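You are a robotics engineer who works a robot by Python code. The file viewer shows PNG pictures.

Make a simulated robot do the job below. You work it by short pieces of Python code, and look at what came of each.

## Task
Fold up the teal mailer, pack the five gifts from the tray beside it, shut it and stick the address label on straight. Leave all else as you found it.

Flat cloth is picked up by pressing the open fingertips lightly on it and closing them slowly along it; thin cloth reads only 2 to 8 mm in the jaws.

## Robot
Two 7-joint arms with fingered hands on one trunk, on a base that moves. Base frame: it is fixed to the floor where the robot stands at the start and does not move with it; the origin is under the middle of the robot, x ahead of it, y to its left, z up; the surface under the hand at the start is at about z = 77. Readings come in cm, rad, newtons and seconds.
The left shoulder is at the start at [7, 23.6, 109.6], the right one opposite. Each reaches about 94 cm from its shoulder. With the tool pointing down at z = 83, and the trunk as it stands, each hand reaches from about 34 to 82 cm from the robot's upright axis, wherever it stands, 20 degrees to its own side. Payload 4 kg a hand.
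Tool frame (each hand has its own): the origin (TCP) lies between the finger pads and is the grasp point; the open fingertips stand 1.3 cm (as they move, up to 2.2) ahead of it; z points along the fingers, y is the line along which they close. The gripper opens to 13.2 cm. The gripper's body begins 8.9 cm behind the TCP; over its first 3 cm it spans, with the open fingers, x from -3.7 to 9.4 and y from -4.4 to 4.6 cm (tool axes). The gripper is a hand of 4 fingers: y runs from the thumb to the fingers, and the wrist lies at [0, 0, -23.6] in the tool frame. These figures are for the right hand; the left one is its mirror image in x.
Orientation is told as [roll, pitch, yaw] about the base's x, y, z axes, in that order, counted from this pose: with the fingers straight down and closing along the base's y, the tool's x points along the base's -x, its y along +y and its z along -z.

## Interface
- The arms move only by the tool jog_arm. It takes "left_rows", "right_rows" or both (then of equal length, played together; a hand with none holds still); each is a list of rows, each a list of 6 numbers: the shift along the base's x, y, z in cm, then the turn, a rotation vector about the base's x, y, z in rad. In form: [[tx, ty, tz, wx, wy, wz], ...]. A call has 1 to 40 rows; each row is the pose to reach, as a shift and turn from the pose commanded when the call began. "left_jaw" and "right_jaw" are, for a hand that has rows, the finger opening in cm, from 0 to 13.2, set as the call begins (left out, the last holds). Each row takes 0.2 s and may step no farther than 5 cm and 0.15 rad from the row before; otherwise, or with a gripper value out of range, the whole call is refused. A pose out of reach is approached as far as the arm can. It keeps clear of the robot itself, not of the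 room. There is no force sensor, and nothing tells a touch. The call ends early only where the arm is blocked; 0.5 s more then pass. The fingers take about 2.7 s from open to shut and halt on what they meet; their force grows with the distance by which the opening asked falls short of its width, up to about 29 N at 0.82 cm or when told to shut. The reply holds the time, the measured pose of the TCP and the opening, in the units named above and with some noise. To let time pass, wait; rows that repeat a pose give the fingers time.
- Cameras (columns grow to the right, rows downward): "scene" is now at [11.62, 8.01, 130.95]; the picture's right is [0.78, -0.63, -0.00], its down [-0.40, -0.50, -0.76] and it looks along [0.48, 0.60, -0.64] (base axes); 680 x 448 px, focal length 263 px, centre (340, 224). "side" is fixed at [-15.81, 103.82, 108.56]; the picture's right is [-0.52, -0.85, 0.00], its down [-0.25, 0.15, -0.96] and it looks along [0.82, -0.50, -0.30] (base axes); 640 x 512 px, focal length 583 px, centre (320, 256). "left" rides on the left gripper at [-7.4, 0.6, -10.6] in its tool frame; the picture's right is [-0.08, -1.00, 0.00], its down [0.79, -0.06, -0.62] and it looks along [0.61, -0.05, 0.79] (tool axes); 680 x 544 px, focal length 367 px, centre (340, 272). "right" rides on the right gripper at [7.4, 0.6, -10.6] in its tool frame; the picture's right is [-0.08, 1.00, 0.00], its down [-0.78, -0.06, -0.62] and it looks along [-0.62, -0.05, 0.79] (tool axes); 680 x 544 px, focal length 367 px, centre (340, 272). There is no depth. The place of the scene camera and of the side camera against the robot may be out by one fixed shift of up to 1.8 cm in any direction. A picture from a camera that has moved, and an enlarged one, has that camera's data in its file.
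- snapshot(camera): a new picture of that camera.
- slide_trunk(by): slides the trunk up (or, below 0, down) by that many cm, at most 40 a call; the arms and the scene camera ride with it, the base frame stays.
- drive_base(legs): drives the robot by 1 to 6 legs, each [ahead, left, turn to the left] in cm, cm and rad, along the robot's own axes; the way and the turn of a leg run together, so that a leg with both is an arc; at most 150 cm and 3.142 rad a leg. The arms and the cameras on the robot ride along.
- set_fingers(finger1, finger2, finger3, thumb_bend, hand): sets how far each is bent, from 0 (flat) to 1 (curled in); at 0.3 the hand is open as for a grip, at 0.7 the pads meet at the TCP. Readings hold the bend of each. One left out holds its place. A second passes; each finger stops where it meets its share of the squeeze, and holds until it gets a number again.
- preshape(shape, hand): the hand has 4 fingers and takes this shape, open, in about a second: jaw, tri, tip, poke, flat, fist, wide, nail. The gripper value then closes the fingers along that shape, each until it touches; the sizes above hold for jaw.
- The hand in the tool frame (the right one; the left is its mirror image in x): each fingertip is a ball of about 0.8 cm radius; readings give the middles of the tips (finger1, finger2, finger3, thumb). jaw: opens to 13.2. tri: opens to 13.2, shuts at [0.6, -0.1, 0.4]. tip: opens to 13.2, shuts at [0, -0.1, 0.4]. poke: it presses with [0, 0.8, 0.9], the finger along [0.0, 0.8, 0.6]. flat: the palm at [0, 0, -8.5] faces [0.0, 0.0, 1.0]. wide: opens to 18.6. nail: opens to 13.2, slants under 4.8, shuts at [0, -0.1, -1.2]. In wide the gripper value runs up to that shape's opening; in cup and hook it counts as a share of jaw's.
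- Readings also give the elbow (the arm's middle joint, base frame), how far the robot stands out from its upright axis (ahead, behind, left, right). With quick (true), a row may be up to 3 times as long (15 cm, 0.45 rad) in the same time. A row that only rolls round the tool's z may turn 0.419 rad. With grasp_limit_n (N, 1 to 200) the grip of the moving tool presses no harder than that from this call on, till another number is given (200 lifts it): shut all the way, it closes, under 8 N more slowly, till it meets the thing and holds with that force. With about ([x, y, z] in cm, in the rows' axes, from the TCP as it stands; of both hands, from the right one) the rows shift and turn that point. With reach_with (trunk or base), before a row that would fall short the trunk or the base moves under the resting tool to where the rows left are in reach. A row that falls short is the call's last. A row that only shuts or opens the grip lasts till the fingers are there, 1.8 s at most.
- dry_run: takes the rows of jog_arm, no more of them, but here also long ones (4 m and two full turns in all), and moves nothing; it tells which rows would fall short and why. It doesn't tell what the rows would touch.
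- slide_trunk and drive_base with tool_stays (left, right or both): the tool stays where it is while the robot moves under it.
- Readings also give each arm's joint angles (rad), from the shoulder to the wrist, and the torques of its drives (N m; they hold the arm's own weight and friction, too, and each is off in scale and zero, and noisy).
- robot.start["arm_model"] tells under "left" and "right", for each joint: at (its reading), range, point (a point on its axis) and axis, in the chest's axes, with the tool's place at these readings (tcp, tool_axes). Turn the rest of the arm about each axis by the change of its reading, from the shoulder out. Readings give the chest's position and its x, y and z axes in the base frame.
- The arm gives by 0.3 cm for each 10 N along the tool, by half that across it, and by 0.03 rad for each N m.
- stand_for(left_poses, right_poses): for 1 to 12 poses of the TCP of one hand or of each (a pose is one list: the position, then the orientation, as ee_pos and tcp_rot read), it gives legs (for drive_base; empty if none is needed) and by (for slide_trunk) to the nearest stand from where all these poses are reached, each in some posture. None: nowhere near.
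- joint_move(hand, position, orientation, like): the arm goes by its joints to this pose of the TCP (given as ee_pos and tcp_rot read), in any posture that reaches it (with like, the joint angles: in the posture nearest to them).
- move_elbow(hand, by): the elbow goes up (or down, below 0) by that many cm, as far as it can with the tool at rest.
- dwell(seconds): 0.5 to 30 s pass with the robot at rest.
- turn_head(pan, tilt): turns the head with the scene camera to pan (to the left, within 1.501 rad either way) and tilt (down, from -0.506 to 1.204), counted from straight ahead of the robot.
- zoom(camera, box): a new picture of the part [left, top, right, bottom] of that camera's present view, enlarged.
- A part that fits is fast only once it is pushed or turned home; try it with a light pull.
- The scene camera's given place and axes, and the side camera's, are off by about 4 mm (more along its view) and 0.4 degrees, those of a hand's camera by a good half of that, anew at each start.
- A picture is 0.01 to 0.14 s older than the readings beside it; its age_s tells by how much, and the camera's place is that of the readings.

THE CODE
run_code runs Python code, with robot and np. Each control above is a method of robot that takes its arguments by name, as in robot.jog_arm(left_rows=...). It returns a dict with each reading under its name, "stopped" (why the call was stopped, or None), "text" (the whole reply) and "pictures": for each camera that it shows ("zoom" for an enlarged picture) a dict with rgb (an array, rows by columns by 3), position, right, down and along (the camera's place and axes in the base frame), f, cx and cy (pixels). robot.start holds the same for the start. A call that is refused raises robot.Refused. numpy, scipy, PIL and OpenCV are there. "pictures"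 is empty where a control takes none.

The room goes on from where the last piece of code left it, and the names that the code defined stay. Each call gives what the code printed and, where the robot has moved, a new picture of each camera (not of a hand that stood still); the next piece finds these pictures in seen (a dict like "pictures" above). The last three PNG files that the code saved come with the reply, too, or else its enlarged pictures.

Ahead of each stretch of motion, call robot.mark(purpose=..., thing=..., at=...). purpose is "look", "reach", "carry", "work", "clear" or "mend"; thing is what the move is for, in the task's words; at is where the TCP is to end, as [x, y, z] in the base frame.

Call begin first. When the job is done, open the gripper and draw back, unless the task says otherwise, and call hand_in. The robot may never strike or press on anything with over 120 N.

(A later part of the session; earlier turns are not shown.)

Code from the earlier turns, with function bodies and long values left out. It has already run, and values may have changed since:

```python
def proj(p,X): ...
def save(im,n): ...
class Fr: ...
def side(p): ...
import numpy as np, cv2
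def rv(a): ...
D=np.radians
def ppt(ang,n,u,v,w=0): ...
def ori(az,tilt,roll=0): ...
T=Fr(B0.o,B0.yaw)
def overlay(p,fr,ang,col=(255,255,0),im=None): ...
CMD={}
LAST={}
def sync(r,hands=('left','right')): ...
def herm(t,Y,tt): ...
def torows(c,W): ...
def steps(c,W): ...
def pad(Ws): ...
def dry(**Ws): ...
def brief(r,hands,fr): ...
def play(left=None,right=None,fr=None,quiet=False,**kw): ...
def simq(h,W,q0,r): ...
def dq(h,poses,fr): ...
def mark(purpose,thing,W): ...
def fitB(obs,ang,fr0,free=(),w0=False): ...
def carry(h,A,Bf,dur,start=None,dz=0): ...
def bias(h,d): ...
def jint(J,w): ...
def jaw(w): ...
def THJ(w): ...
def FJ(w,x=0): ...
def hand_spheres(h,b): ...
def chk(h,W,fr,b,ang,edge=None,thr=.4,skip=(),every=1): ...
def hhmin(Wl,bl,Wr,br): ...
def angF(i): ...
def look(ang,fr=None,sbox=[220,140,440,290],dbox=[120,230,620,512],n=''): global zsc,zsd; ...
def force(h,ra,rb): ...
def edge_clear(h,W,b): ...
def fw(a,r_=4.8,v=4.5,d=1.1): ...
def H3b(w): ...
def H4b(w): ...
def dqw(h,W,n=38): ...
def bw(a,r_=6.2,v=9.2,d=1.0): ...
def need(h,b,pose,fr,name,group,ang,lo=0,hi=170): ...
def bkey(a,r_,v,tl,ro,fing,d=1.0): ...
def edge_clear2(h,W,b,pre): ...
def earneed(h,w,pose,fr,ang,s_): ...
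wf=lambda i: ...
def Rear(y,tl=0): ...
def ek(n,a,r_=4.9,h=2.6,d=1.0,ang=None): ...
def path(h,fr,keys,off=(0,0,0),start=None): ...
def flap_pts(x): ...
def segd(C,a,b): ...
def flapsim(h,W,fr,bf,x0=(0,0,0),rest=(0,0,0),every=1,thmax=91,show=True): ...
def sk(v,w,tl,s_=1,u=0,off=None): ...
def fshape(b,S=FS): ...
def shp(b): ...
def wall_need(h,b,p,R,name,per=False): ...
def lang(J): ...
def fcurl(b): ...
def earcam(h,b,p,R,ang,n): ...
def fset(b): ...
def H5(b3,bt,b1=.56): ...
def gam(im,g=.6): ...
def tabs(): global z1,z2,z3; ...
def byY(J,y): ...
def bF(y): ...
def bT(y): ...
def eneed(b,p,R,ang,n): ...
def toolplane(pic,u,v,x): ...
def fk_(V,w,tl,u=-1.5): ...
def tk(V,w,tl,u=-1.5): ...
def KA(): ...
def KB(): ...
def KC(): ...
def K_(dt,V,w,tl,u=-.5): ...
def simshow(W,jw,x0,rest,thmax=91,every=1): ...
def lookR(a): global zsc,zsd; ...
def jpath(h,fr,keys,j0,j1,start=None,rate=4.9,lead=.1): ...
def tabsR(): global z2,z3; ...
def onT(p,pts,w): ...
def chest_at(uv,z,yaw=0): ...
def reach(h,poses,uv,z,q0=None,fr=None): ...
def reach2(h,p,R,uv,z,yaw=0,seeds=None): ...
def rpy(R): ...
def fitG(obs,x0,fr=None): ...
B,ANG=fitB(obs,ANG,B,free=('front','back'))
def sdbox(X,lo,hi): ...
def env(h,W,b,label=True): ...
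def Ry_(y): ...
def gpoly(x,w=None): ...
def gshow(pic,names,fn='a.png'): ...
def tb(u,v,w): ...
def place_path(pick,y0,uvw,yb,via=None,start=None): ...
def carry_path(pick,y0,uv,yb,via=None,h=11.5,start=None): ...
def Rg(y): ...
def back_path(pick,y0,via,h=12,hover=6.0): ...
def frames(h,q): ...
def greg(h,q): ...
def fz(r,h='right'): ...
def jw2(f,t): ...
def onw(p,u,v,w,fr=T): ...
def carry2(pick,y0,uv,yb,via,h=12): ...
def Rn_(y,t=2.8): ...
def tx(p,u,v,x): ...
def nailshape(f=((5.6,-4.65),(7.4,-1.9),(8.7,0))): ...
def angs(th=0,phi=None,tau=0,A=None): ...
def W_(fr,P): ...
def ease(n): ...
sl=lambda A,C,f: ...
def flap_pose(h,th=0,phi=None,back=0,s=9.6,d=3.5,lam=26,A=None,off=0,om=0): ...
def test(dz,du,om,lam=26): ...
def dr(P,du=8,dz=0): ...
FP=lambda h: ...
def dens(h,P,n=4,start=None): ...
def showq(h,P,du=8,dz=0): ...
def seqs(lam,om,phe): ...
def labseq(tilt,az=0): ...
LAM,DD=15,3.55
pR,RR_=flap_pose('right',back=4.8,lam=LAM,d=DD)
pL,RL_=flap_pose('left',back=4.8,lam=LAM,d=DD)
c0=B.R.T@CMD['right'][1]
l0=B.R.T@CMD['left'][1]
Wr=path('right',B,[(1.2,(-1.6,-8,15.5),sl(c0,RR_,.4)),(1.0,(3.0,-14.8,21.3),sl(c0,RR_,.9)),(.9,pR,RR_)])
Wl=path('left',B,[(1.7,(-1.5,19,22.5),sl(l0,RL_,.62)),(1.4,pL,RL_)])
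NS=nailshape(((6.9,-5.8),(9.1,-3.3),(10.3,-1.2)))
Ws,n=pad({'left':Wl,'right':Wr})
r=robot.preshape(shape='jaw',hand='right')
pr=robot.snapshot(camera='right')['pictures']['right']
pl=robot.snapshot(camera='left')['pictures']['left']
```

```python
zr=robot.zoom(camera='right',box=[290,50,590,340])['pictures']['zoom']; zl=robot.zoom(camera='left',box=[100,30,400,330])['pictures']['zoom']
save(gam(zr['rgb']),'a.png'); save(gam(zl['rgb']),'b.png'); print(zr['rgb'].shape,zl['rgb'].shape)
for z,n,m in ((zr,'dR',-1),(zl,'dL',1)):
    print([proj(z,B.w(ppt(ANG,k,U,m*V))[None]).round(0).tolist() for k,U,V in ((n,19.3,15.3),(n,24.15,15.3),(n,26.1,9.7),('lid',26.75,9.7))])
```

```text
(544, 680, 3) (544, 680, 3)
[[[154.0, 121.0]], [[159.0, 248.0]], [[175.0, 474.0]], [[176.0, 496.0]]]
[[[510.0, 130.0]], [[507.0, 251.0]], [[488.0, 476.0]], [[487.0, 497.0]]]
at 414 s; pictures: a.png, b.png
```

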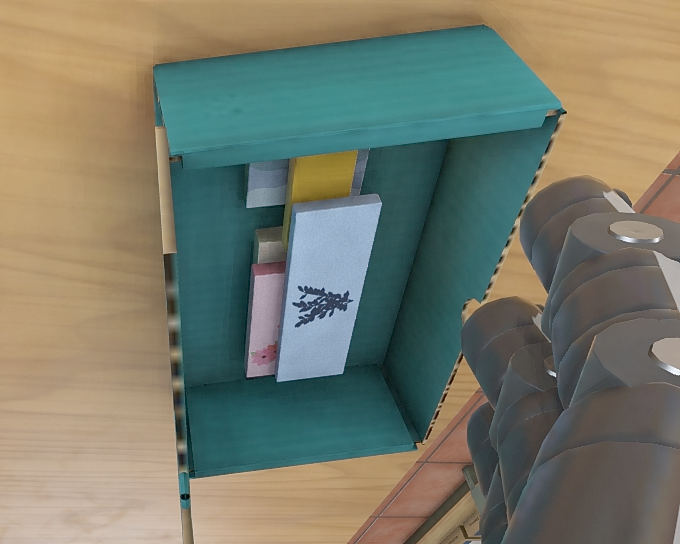

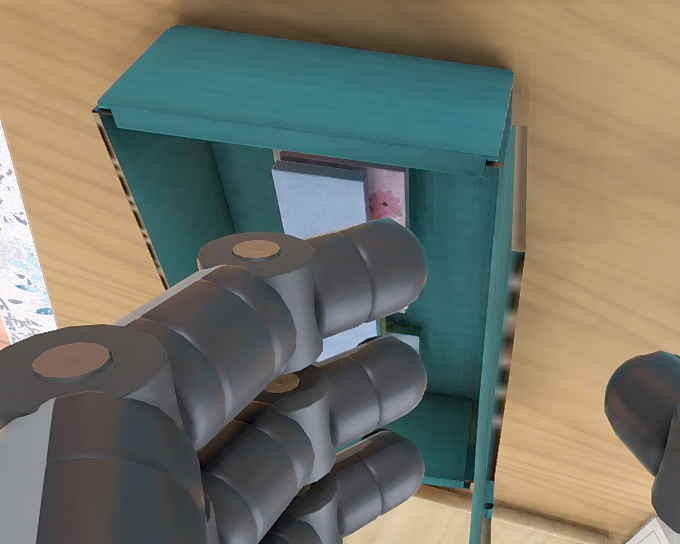

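```python
B=Fr(B.o,B.yaw-D(.6))
ER={'left':np.array([.05,-.1,-.32]),'right':np.array([.38,-.15,-.36])}
def FPb(h,*a,**k):
    p,R=flap_pose(h,*a,lam=LAM,d=DD,**k); return p-ER[h],R
Wr=path('right',B,[(1.0,*FPb('right',back=2.6)),(1.0,*FPb('right'))]); Wl=path('left',B,[(1.0,*FPb('left',back=2.6)),(1.0,*FPb('left'))])
r=play(left=Wl,right=Wr,fr=B,left_jaw=2.6,right_jaw=2.6)
for h in ('left','right'): print(h,(B.l(np.array(r[h+'_ee_pos']))-flap_pose(h,lam=LAM,d=DD)[0]).round(2))
zs=robot.zoom(camera='scene',box=[275,115,440,225])['pictures']['zoom']; save(gam(zs['rgb']),'a.png')
```

```text
clock 416.1
left tcp [ 8.13 13.14 16.33] err [-0.14 -0.21 -0.13] rot err [-0.12  0.07  0.29] w 2.49 [0.62, 0.62, 0.62, 0.63]
   tips [[5.9, 15.19, 15.38], [6.09, 13.02, 15.98], [6.05, 10.78, 16.63], [10.3, 13.05, 15.81]] 
   q [1.962, 0.3, -2.208, 1.257, -0.991, 0.714, -0.522] tq [21.94, -0.1, 8.44, -1.7, 0.26, 0.3, -0.07]
right tcp [  8.38 -13.05  16.14] err [ 0.44  0.05 -0.36] rot err [-0.11  0.02  0.13] w 2.85 [0.62, 0.62, 0.62, 0.6]
   tips [[6.18, -15.21, 15.2], [6.26, -12.96, 15.86], [6.26, -10.69, 16.44], [10.87, -13.0, 15.58]] 
   q [1.859, 0.464, -2.014, 1.243, -1.196, 0.592, -0.717] tq [21.4, -0.45, 6.33, -4.53, -0.08, 0.47, 0.07]
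left [-0.19 -0.11  0.19]
right [0.06 0.2  0.  ]
at 416 s; pictures: scene, right, left, side, a.png
```

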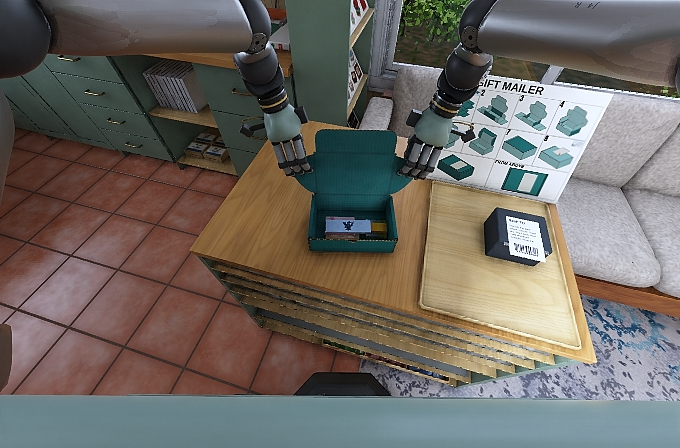

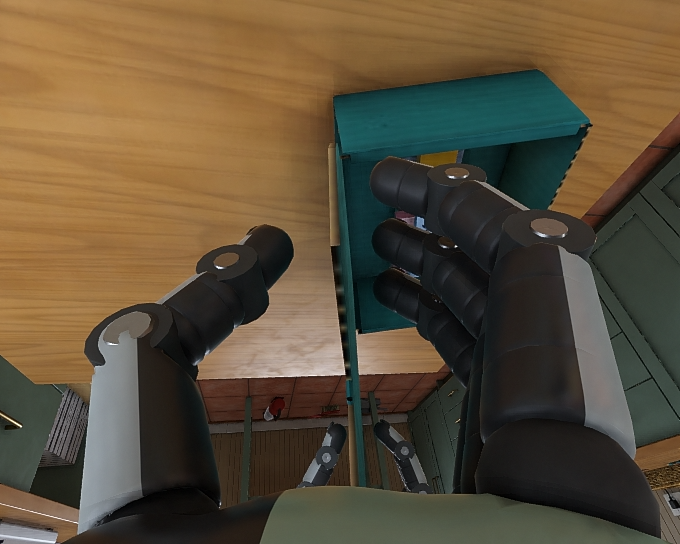

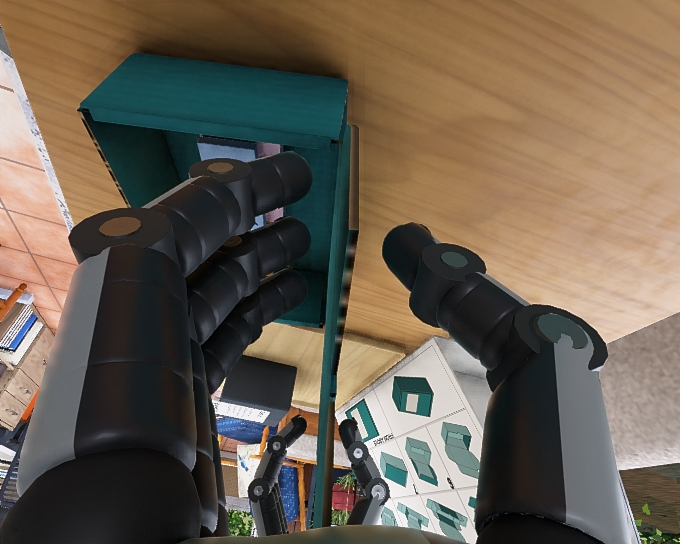

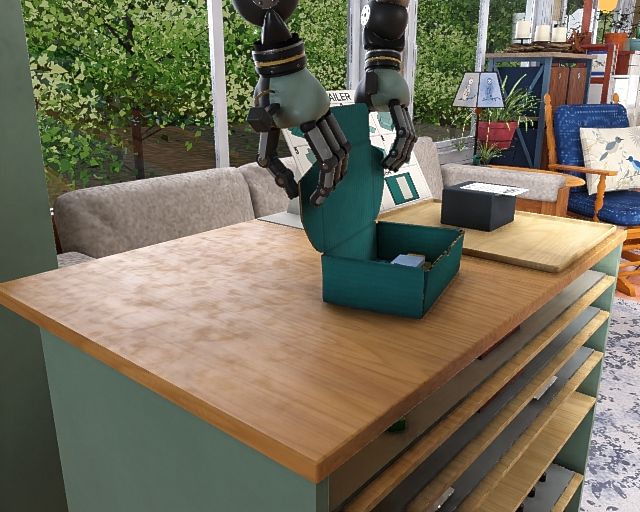

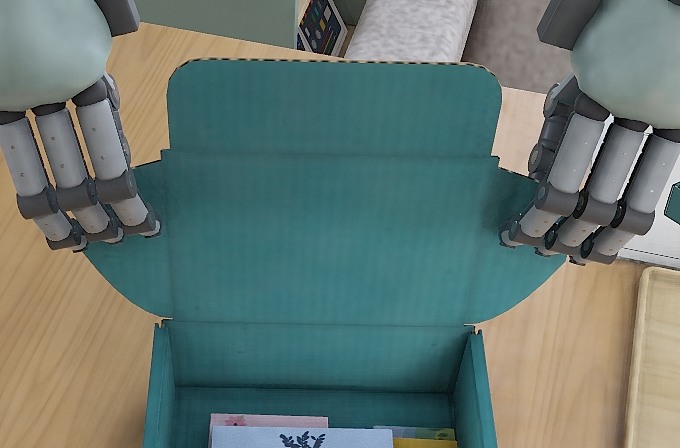

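```python
ER={'left':np.array([-.14,-.19,-.15]),'right':np.array([.44,.03,-.36])}
Wr=W_(B,[FPb('right')]*4); Wl=W_(B,[FPb('left')]*4)
r=play(left=Wl,right=Wr,fr=B,left_jaw=0,right_jaw=0,grasp_limit_n=22)
for h in ('left','right'): print(h,(B.l(np.array(r[h+'_ee_pos']))-flap_pose(h,lam=LAM,d=DD)[0]).round(2),r[h+'_fingertips'])
zs=robot.zoom(camera='scene',box=[275,115,440,225])['pictures']['zoom']; save(gam(zs['rgb']),'a.png')
```

```text
clock 417.4
left tcp [ 8.27 13.2  16.09] err [-0.2  -0.24 -0.2 ] rot err [-0.13  0.18  0.26] w 0.0 [0.7, 0.7, 0.7, 0.7]
   tips [[7.45, 15.24, 15.01], [7.57, 13.16, 15.61], [7.49, 10.75, 16.19], [9.3, 13.11, 15.63]] 
   q [1.958, 0.298, -2.21, 1.251, -0.991, 0.714, -0.524] tq [21.91, -0.32, 8.0, -1.99, 0.38, 0.15, -0.13]
right tcp [  8.28 -13.36  16.16] err [ 0.4  -0.08 -0.34] rot err [-0.11  0.02  0.13] w 0.01 [0.71, 0.7, 0.7, 0.7]
   tips [[7.57, -15.45, 15.14], [7.56, -13.25, 15.72], [7.55, -11.04, 16.36], [9.25, -13.23, 15.66]] 
   q [1.861, 0.471, -2.014, 1.246, -1.197, 0.592, -0.721] tq [21.14, -1.41, 5.76, -4.68, -0.19, 0.71, 0.01]
left [-0.06 -0.05 -0.05] [[-2.27, 0.71, 0.57], [-0.11, 0.65, 0.53], [2.37, 0.79, 0.61], [0.0, -1.07, 0.38]]
right [-0.04 -0.11  0.02] [[2.29, 0.63, 0.5], [0.02, 0.68, 0.51], [-2.28, 0.74, 0.46], [-0.02, -1.01, 0.44]]
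at 417 s; pictures: scene, right, left, side, a.png
```

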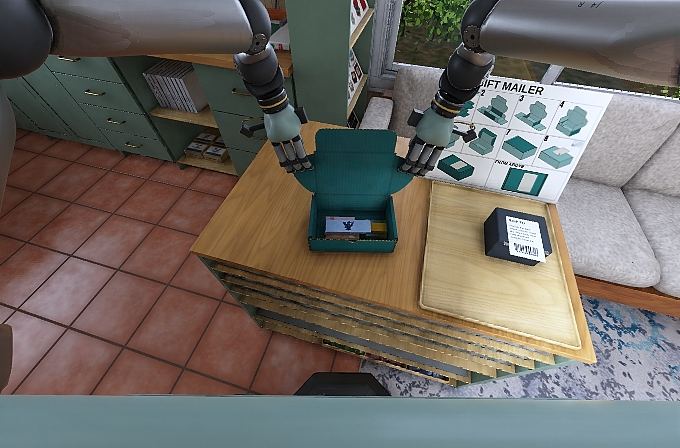

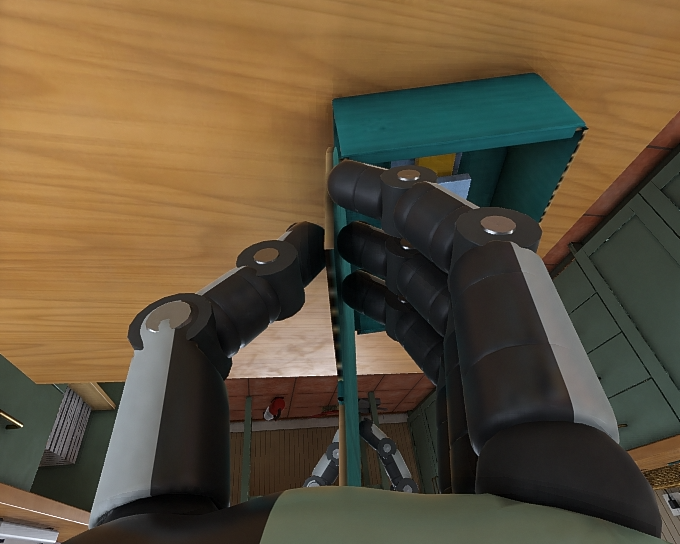

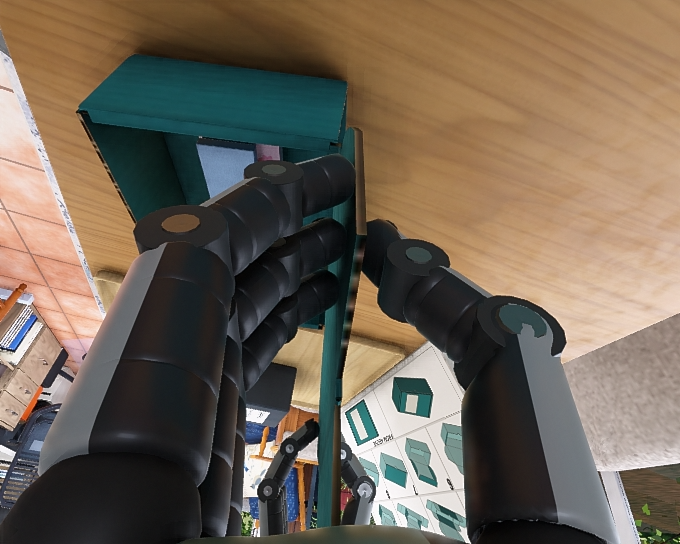

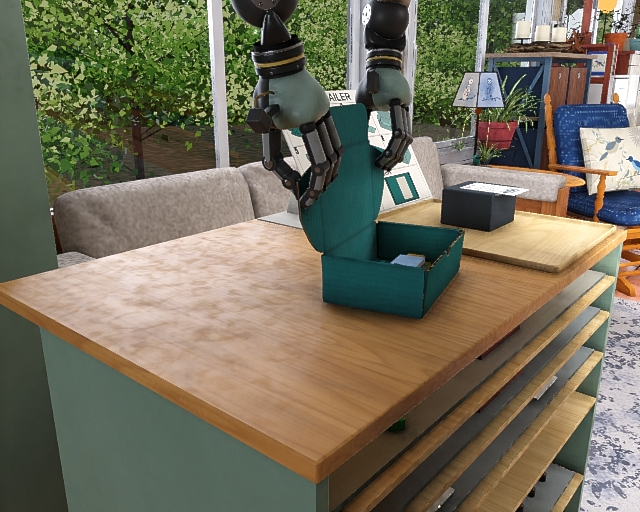

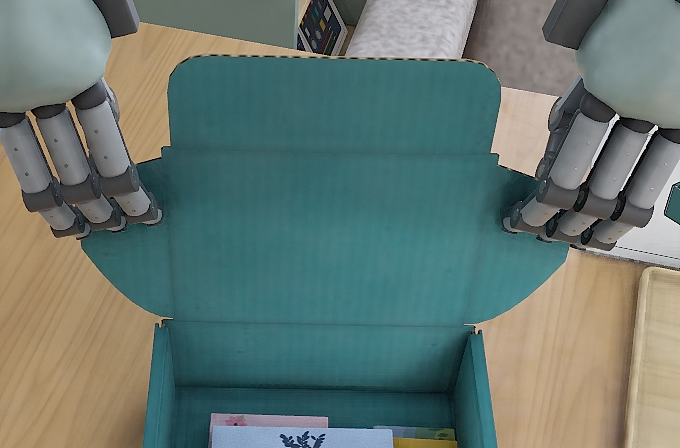

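```python
def trap(n,a=.2):
    t=np.arange(1,n+1)/n; v=1/(1-a)
    return np.where(t<a,v*t*t/(2*a),np.where(t>1-a,1-v*(1-t)**2/(2*a),v*(t-a/2)))
OM=6
f=trap(18); Wr=W_(B,[FPb('right',96*x,om=OM*x) for x in f]); Wl=W_(B,[FPb('left',96*x,om=OM*x) for x in f])
print(steps(CMD['right'],Wr),hhmin(Wl,jaw(.3),Wr,jaw(.3)))
t=dr({'left':Wl,'right':Wr},0,0); print(t)
if t==['every row is in reach']:
    mark('work','dust flaps of the mailer lid',Wr)
    r=play(left=Wl,right=Wr,fr=B)
    for h in ('left','right'): print(h,(B.l(np.array(r[h+'_ee_pos']))-flap_pose(h,96,lam=LAM,d=DD)[0]).round(2),r[h+'_fingertips'])
    zs=robot.zoom(camera='scene',box=[275,115,440,260])['pictures']['zoom']; save(gam(zs['rgb']),'a.png')
```

```text
(np.float64(0.41), 0.115) ((9.6, 'f1m', 'f1m'), 17)
['every row is in reach']
clock 421.3
left tcp [ 4.76  9.34 16.49] err [-0.18 -0.18 -0.09] rot err [ 0.1   0.04 -0.01] w 0.0 [0.71, 0.71, 0.7, 0.71]
   tips [[2.71, 8.6, 15.62], [4.91, 8.73, 16.11], [7.26, 8.75, 16.38], [4.73, 10.23, 16.12]] 
   q [1.874, 0.353, -1.861, 1.606, -1.262, 0.117, 1.339] tq [20.98, -0.56, 10.76, -0.63, 0.21, -0.13, 0.12]
right tcp [ 4.79 -9.3  16.46] err [ 0.43  0.06 -0.33] rot err [0.01 0.03 0.03] w 0.18 [0.72, 0.71, 0.71, 0.69]
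   tips [[2.62, -8.66, 15.68], [4.9, -8.63, 16.16], [7.17, -8.89, 16.55], [4.75, -10.11, 16.19]] 
   q [1.904, 0.513, -1.915, 1.703, -1.197, 0.122, 1.309] tq [19.27, -0.64, 7.14, -4.43, -0.24, 0.16, 0.15]
left [-0.04  0.01  0.06] [[-2.24, 0.48, 0.53], [0.02, 0.58, 0.45], [2.37, 0.79, 0.61], [-0.01, -0.92, 0.29]]
right [-0.01  0.03  0.03] [[2.33, 0.38, 0.41], [0.02, 0.65, 0.37], [-2.3, 0.62, 0.38], [0.01, -0.83, 0.19]]
at 421 s; pictures: scene, right, left, side, a.png
```

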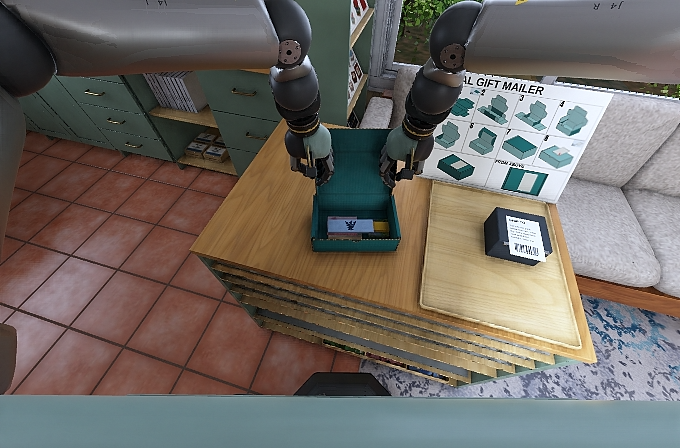

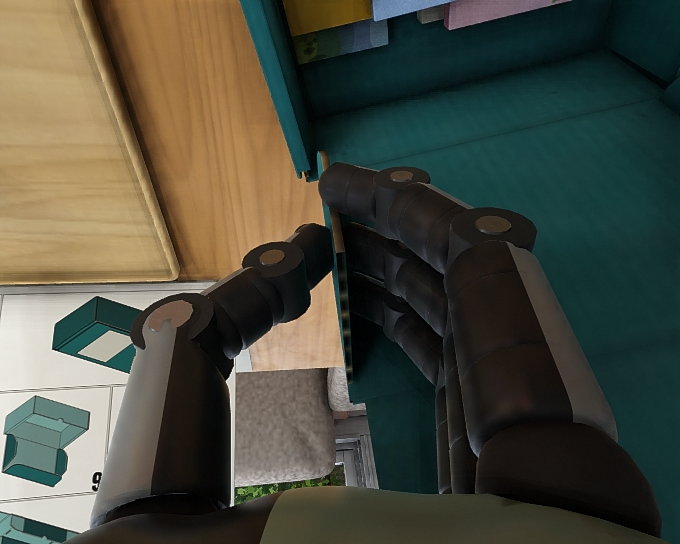

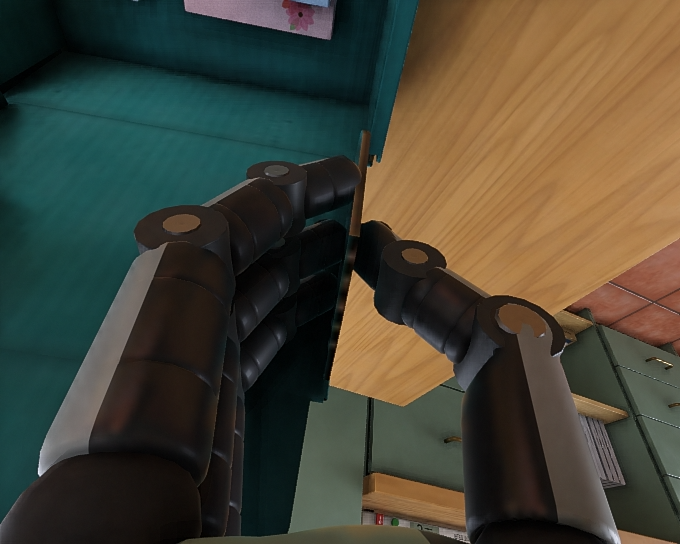

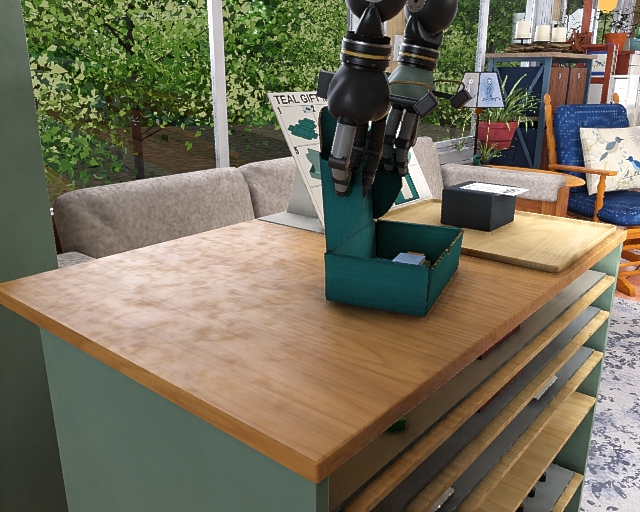

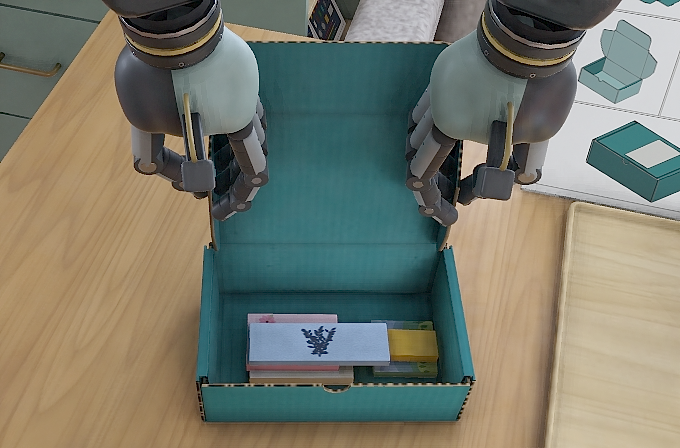

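```python
pr=seen['right']; pl=seen['left']; A=angs(96)
zr=robot.zoom(camera='right',box=[220,0,440,220])['pictures']['zoom']; zl=robot.zoom(camera='left',box=[260,0,480,220])['pictures']['zoom']
save(np.hstack([gam(zl['rgb']),gam(zr['rgb'])]),'a.png')
save(np.hstack([overlay(pl,B,A,im=gam(pl['rgb'])),overlay(pr,B,A,im=gam(pr['rgb']))]),'b.png')
zd=robot.zoom(camera='side',box=[290,150,490,330])['pictures']['zoom']; save(overlay(side(zd),B,A,im=gam(zd['rgb'])),'c.png')
```

```text
at 421 s; pictures: a.png, b.png, c.png
```

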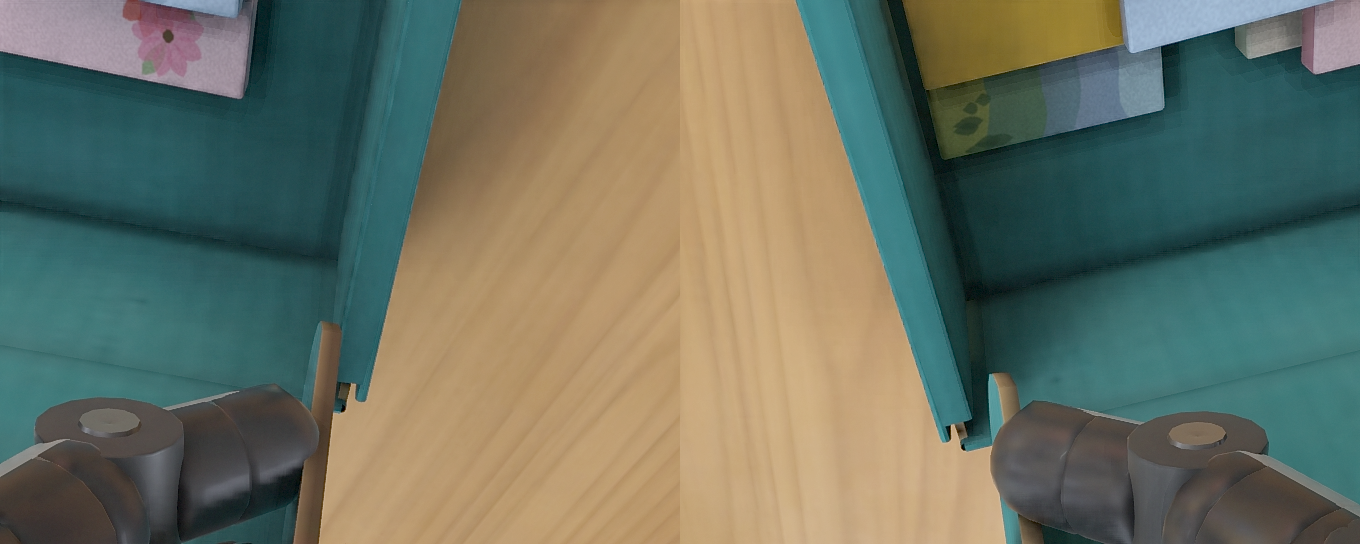

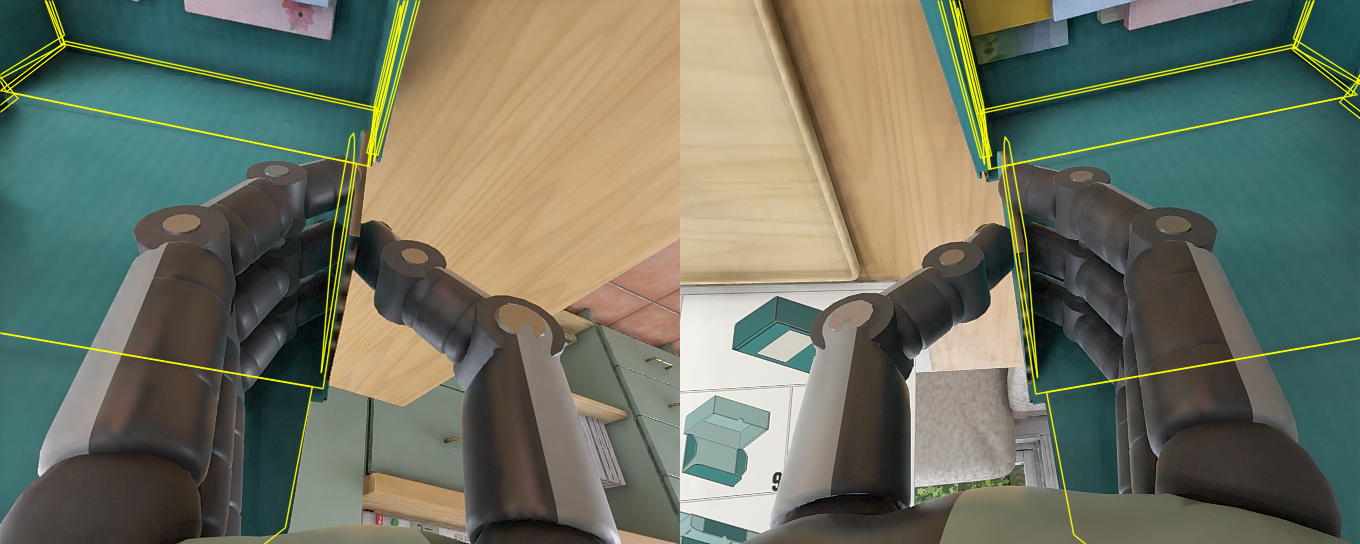

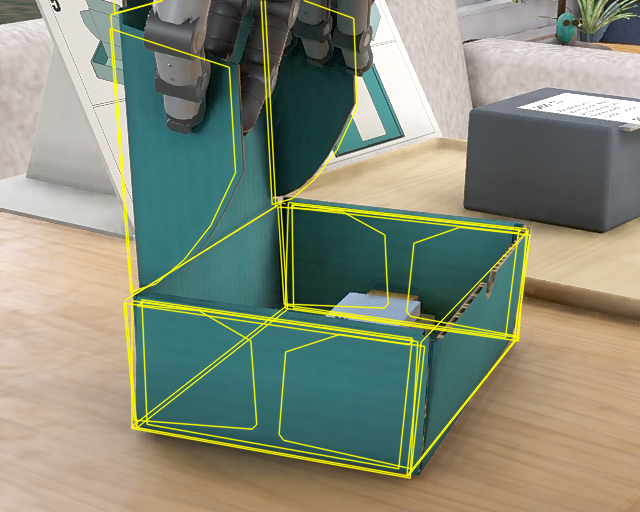

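```python
def show(n,p,pts,w): print(n,[onw(p,u,v,w,B)[:2].round(2).tolist() for u,v in pts])
show('R outer top',zr,[(117,0),(258,430)],6.85); show('R inner top',zr,[(168,0),(289,420)],6.85); show('R floor corner',zr,[(291,298),(670,207)],.3); show('R inner foot',zr,[(208,0),(288,290)],.3)
show('L outer top',zl,[(462,0),(368,390)],6.85); show('L inner top',zl,[(412,0),(340,380)],6.85); show('L floor corner',zl,[(335,259),(10,203)],.3); show('L inner foot',zl,[(378,0),(337,255)],.3)
hw=ppt(A,'dR',19.3,-15.3)[2]; print(hw)
show('R flap low corner',zr,[(323,376)],hw); show('L flap low corner',zl,[(330,324)],hw)
hw=ppt(A,'dR',24.15,-15.3)[2]; show('R flap up corner',pr,[(340,253)],hw); show('L flap up corner',pl,[(355,236)],hw)
hw=ppt(A,'lid',26.75,-9.7)[2]; show('R lid corner',pr,[(353,403)],hw); show('L lid corner',pl,[(326,401)],hw)
print([ppt(A,*x).round(2) for x in (('dR',19.3,-15.3),('dR',24.15,-15.3),('lid',26.75,-9.7))])
```

```text
R outer top [[-1.1, -11.48], [7.35, -11.21]]
R inner top [[-0.95, -10.66], [7.25, -10.45]]
R floor corner [[7.52, -10.1], [7.2, 0.64]]
R inner foot [[0.43, -10.43], [7.28, -10.13]]
L outer top [[-0.85, 10.74], [6.52, 10.98]]
L inner top [[-0.69, 9.92], [6.42, 10.3]]
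L floor corner [[6.61, 9.87], [6.97, 0.84]]
L inner foot [[0.71, 9.55], [6.49, 9.9]]
12.965466897169485
R flap low corner [[2.8, -9.25]]
L flap low corner [[2.09, 9.48]]
R flap up corner [[3.35, -9.22]]
L flap up corner [[2.8, 9.6]]
R lid corner [[9.28, -9.91]]
L lid corner [[9.57, 9.95]]
[array([ 2.47, -9.11, 12.97]), array([ 2.87, -9.11, 17.8 ]), array([ 8.64, -9.7 , 19.92])]
at 421 s; pictures: none, as the robot has not moved
```

```python
B=Fr(B.w(np.array([.3,-.34,0])),B.yaw+D(2.1))
def rot_about(P,c,ax,a):
    Q=rv(np.array(ax,float)/np.linalg.norm(ax)*D(a)); return (c+Q@(P[0]-c),Q@P[1])
HNG=np.array([7.52,0,6.57])
def loc(h): return (B.l(CMD[h][0]),B.R.T@CMD[h][1])
L0,R0_=loc('left'),loc('right')
cL=ppt(ANG,'lid',22,9.7); aL=ppt(ANG,'lid',23,9.7)-cL
def swing(h,P,a,extra):
    if h=='left': P=rot_about(P,cL,aL,extra)
    return rot_about(P,HNG,(0,-1,0),a)
print(L0[0].round(2),swing('left',L0,0,4)[0].round(2),swing('left',L0,25,4)[0].round(2))
f=trap(9,.3); Wl=W_(B,[swing('left',L0,25*x,4*min(1,2.5*x)) for x in f]); Wr=W_(B,[swing('right',R0_,25*x,0) for x in f])
f2=trap(8,.3); Wl2=W_(B,[swing('left',L0,25+21*x,4) for x in f2]); Wr2=W_(B,[swing('right',R0_,25+21*x,0) for x in f2])
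t=dr({'left':Wl+Wl2,'right':Wr+Wr2},0,0); print(t)
if t==['every row is in reach'] and swing('left',L0,0,4)[0][1]<L0[0][1]:
    mark('work','mailer lid',Wr2)
    r=play(left=Wl,right=Wr,fr=B)
    zr=robot.zoom(camera='right',box=[220,0,440,220])['pictures']['zoom']; zl=robot.zoom(camera='left',box=[260,0,480,220])['pictures']['zoom']
    save(np.hstack([gam(zl['rgb']),gam(zr['rgb'])]),'a.png')
    zd=robot.zoom(camera='side',box=[290,150,490,330])['pictures']['zoom']; save(gam(zd['rgb']),'c.png')
```

```text
[ 5.    9.68 16.58] [ 5.01  9.45 16.58] [ 1.01  9.45 14.58]
['every row is in reach']
clock 423.5
left tcp [ 0.88  9.15 14.49] err [-0.14 -0.3  -0.09] rot err [0.12 0.18 0.2 ] w 0.0 [0.71, 0.71, 0.7, 0.71]
   tips [[-0.59, 8.34, 12.84], [1.2, 8.55, 14.21], [3.1, 8.72, 15.46], [1.05, 9.93, 14.1]] 
   q [1.855, 0.379, -1.932, 2.077, -1.25, -0.517, 1.806] tq [18.13, -0.25, 10.52, -0.09, 0.16, -1.23, 0.0]
right tcp [-0.03 -9.09 14.22] err [ 0.21  0.07 -0.01] rot err [ 0.1  -0.08 -0.17] w 0.2 [0.72, 0.71, 0.71, 0.69]
   tips [[-1.64, -8.42, 12.6], [0.22, -8.42, 14.0], [2.1, -8.77, 15.32], [0.01, -9.9, 13.95]] 
   q [1.866, 0.628, -1.993, 2.194, -1.084, -0.569, 1.583] tq [14.17, -1.37, 5.45, -2.88, 0.16, -0.12, 0.15]
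at 423 s; pictures: scene, right, left, side, a.png, c.png
```

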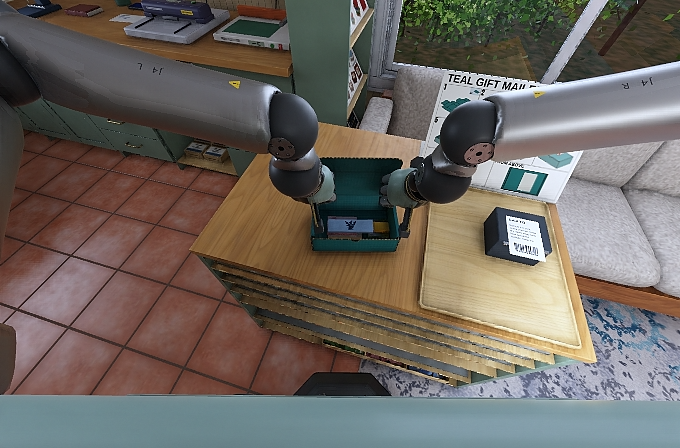

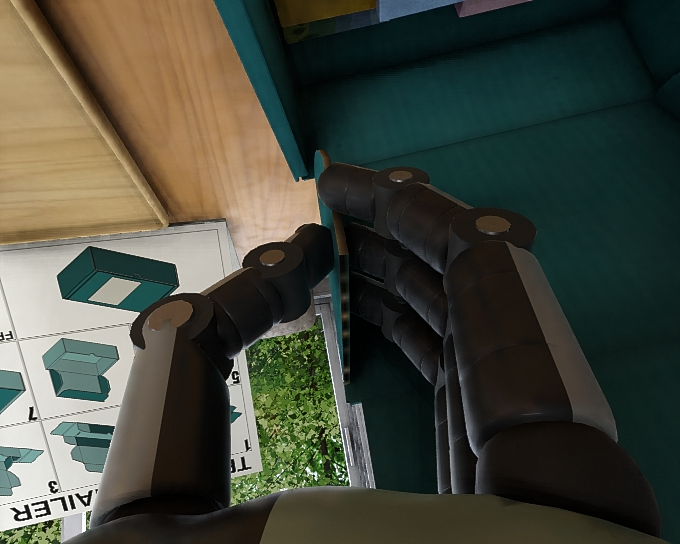

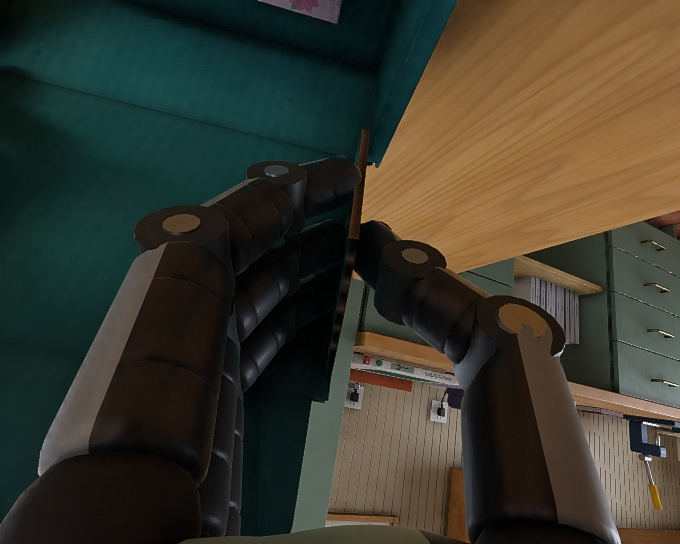

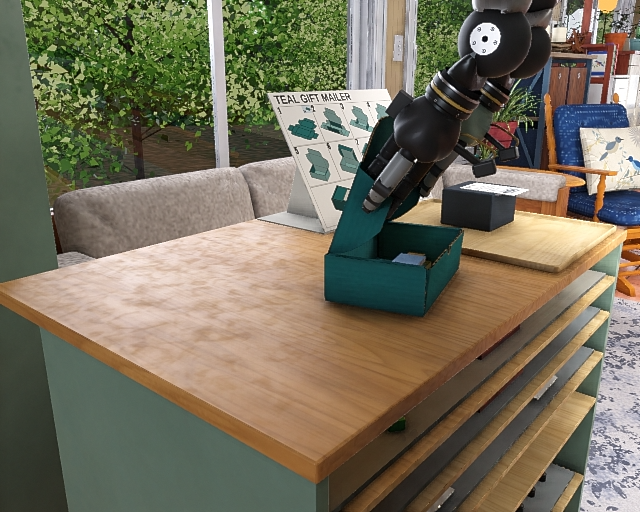

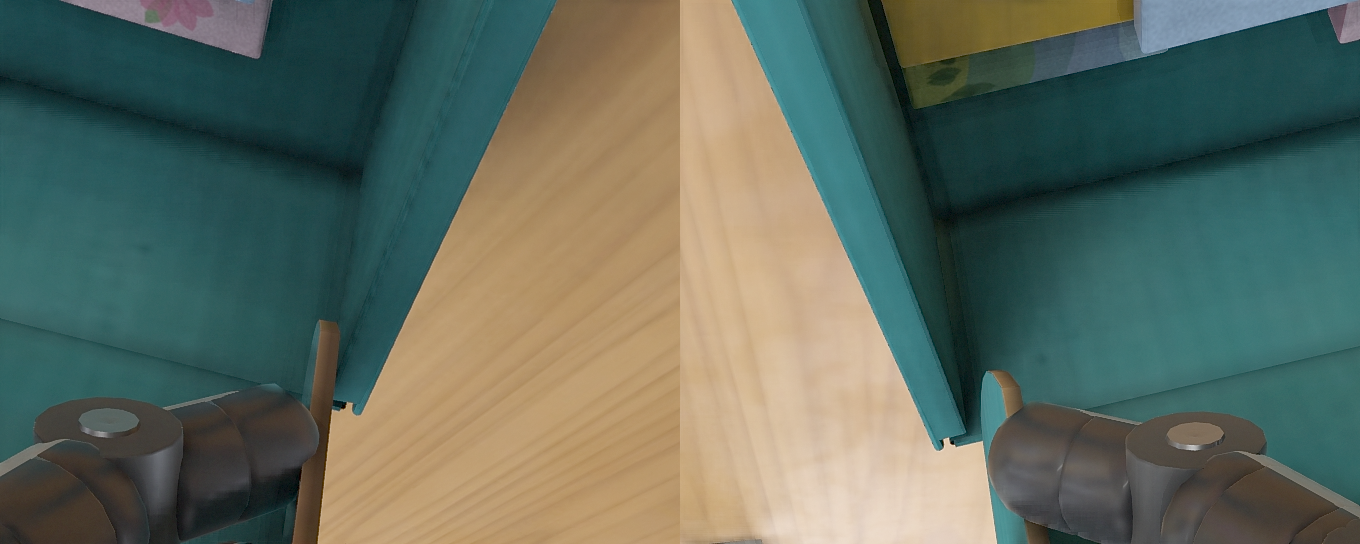

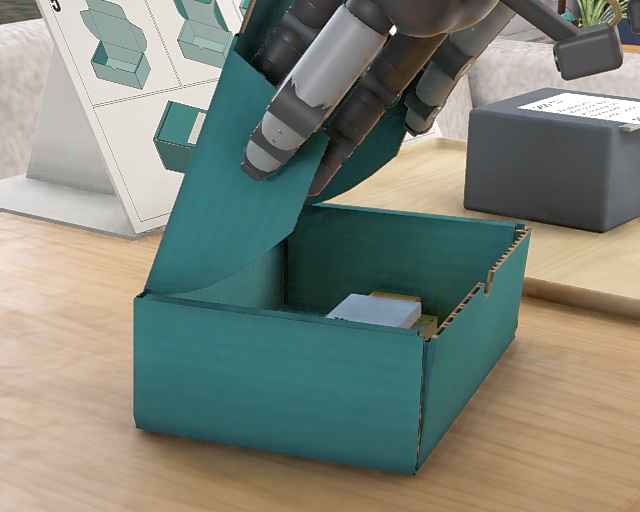

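```python
r=play(left=Wl2,right=Wr2,fr=B)
zd=robot.zoom(camera='side',box=[290,150,490,330])['pictures']['zoom']; save(gam(zd['rgb']),'a.png')
save(overlay(side(zd),B,angs(95,50),im=gam(zd['rgb'])),'b.png')
```

```text
clock 425.6
left tcp [-1.38  9.23 11.6 ] err [ 0.04 -0.22 -0.12] rot err [-0.   -0.03  0.08] w 0.0 [0.71, 0.71, 0.7, 0.71]
   tips [[-2.16, 8.42, 9.53], [-0.98, 8.63, 11.46], [0.35, 8.78, 13.3], [-1.08, 10.01, 11.3]] 
   q [1.847, -0.005, -2.286, 2.192, -1.499, -0.993, 2.555] tq [16.67, 0.71, 6.67, 0.79, -1.45, -0.97, 0.16]
right tcp [-2.28 -9.29 11.03] err [ 0.19 -0.13  0.09] rot err [-0.27 -0.1  -0.46] w 0.1 [0.72, 0.71, 0.71, 0.7]
   tips [[-3.19, -8.63, 8.94], [-1.96, -8.63, 10.91], [-0.68, -8.97, 12.82], [-2.14, -10.1, 10.8]] 
   q [1.724, 0.456, -2.204, 2.299, -1.187, -1.25, 1.936] tq [12.69, -0.53, 3.24, -1.72, -0.49, 0.25, 0.19]
at 426 s; pictures: scene, right, left, side, a.png, b.png
```

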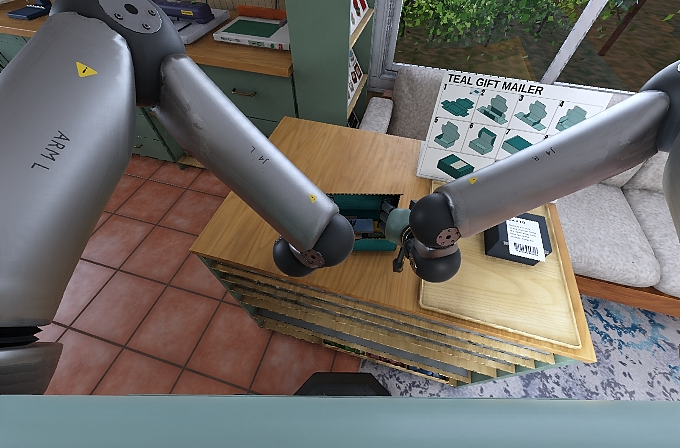

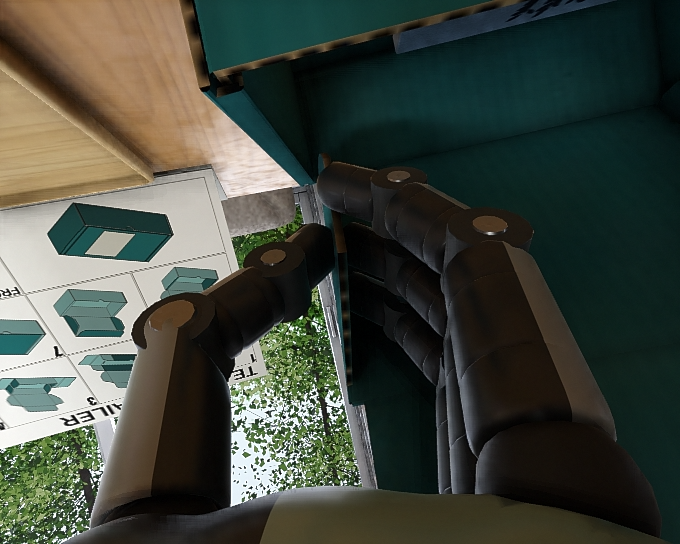

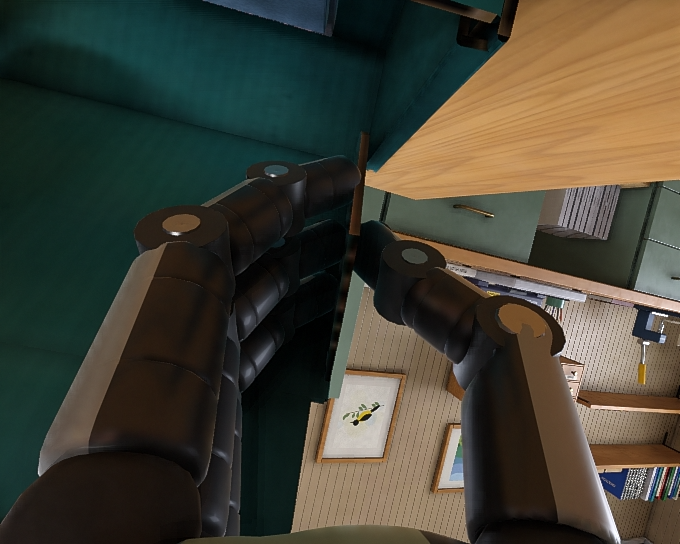

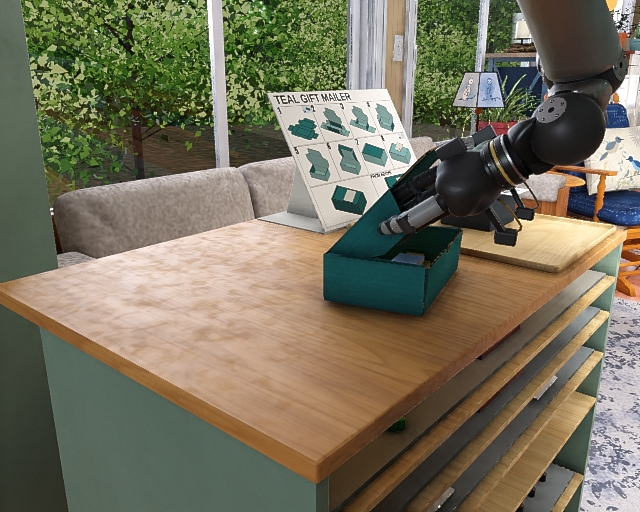

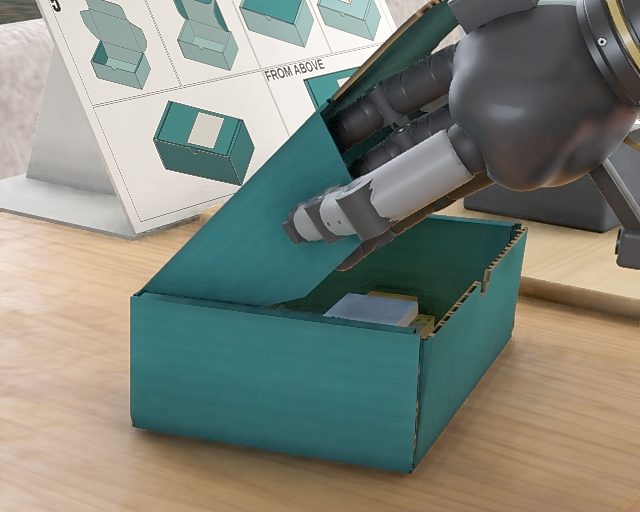

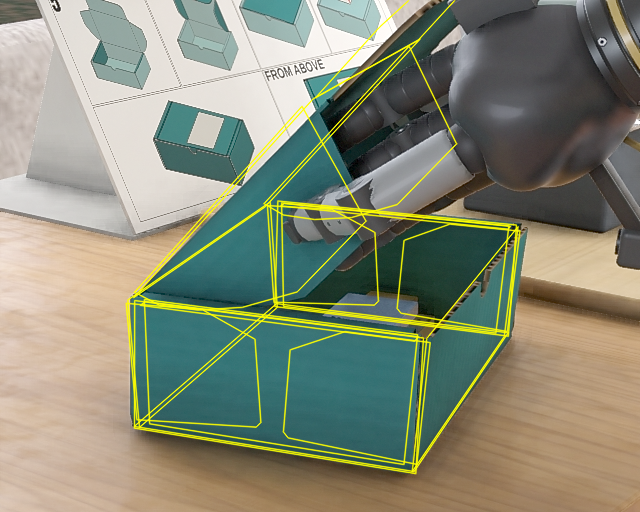

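```python
A=angs(91,48)
def tuckpt(phi,tau,d,n,H=None):
    "point d along the tuck from its crease, n out from its mid-plane (outer side); u,w"
    H=HNG if H is None else H; ps=D(phi-tau); C=np.array([H[0]-13.4*np.cos(D(phi)),H[2]+13.4*np.sin(D(phi))])
    return C+d*np.array([-np.cos(ps),np.sin(ps)])+n*np.array([np.sin(ps),np.cos(ps)])
JR=7.0
def tuck_pose(phi,tau,d,n,tilt,v=0.,j=None):
    q=tuckpt(phi,tau,d,n); R=ori(0,tilt,180); return np.array([q[0],v,q[1]])-R@FJ(j or JR),R
P0=loc('right'); Pf=tuck_pose(48,0,5.3,2.6,-12)
k1=P0[0]-4.4*P0[1][:,2]
Wr=[CMD['right']]*2+path('right',B,[(.9,k1,P0[1]),(1.0,k1+[-.5,-7.5,2.5],sl(P0[1],Pf[1],.22)),(1.2,(-4.5,-13,24.5),sl(P0[1],Pf[1],.65)),(1.3,Pf[0]+[0,-1.5,1.2],sl(P0[1],Pf[1],.97)),(.5,*Pf)])
print(len(Wr),Pf[0]); chk('right',Wr,B,jaw(2.6),A,thr=1.0); print('--'); chk('right',Wr[-8:],B,jaw(7),A,thr=1.0)
print(hhmin([CMD['left']],jaw(.3),Wr,jaw(2.6)),{k:v for k,v in env('right',Wr,jaw(2.6)).items() if k in('disp','label','card')})
print(dr({'right':Wr},0,0))
```

```text
30 [ 1.2   0.   21.81]
right 0 {'lid': ('f3T', 0.97), 'dR': ('thT', 0.76)}
right 1 {'lid': ('f3T', 0.97), 'dR': ('thT', 0.76)}
right 2 {'dR': ('thT', 0.71)}
right 3 {'dR': ('thT', 0.61)}
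right 4 {'dR': ('thT', 0.77)}
--
((5.3, 'f3T', 'f3m'), 28) {}
['right : row 10 (row 10: joint 3, 4 at its end; short by 1.6 cm and 0.07 rad; another posture of the arm reaches the last pose; with reach_with the robot looks for a place from which the rows']
at 426 s; pictures: scene, side
```

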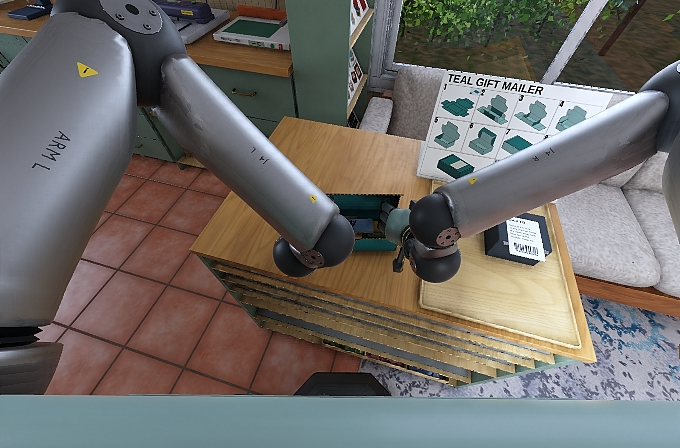

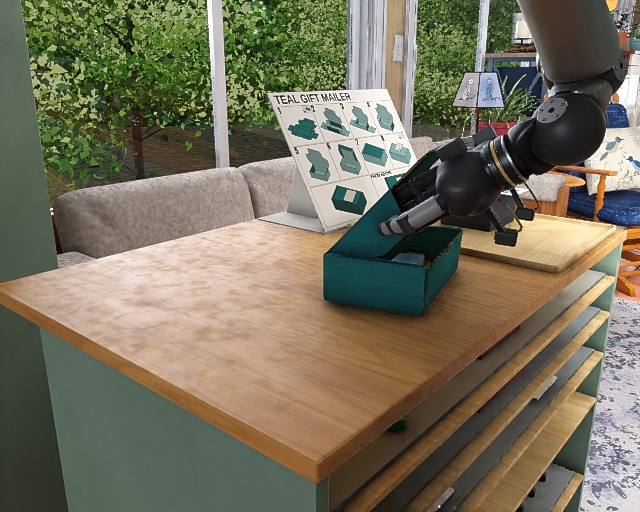

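```python
best=None
for bk,dk,fr_ in ((4.2,[.5,-7,2.5],.3),(4.2,[1.5,-7,3],.38),(4.2,[0,-6.5,2],.35)):
    k1=P0[0]-bk*P0[1][:,2]
    W=[CMD['right']]*2+path('right',B,[(.9,k1,sl(P0[1],Pf[1],.03)),(1.2,k1+dk,sl(P0[1],Pf[1],fr_)),(1.1,(-3,-13.5,24),sl(P0[1],Pf[1],.7)),(1.3,Pf[0]+[0,-1.5,1.0],sl(P0[1],Pf[1],.98)),(.5,*Pf)])
    print(len(W)); chk('right',W[5:],B,jaw(2.6),A,thr=.9); t=dr({'right':W},0,0); print(t)
    if best is None and t==['every row is in reach']: best=W
```

```text
30
['every row is in reach']
27
['every row is in reach']
27
['every row is in reach']
at 426 s; pictures: scene, side
```

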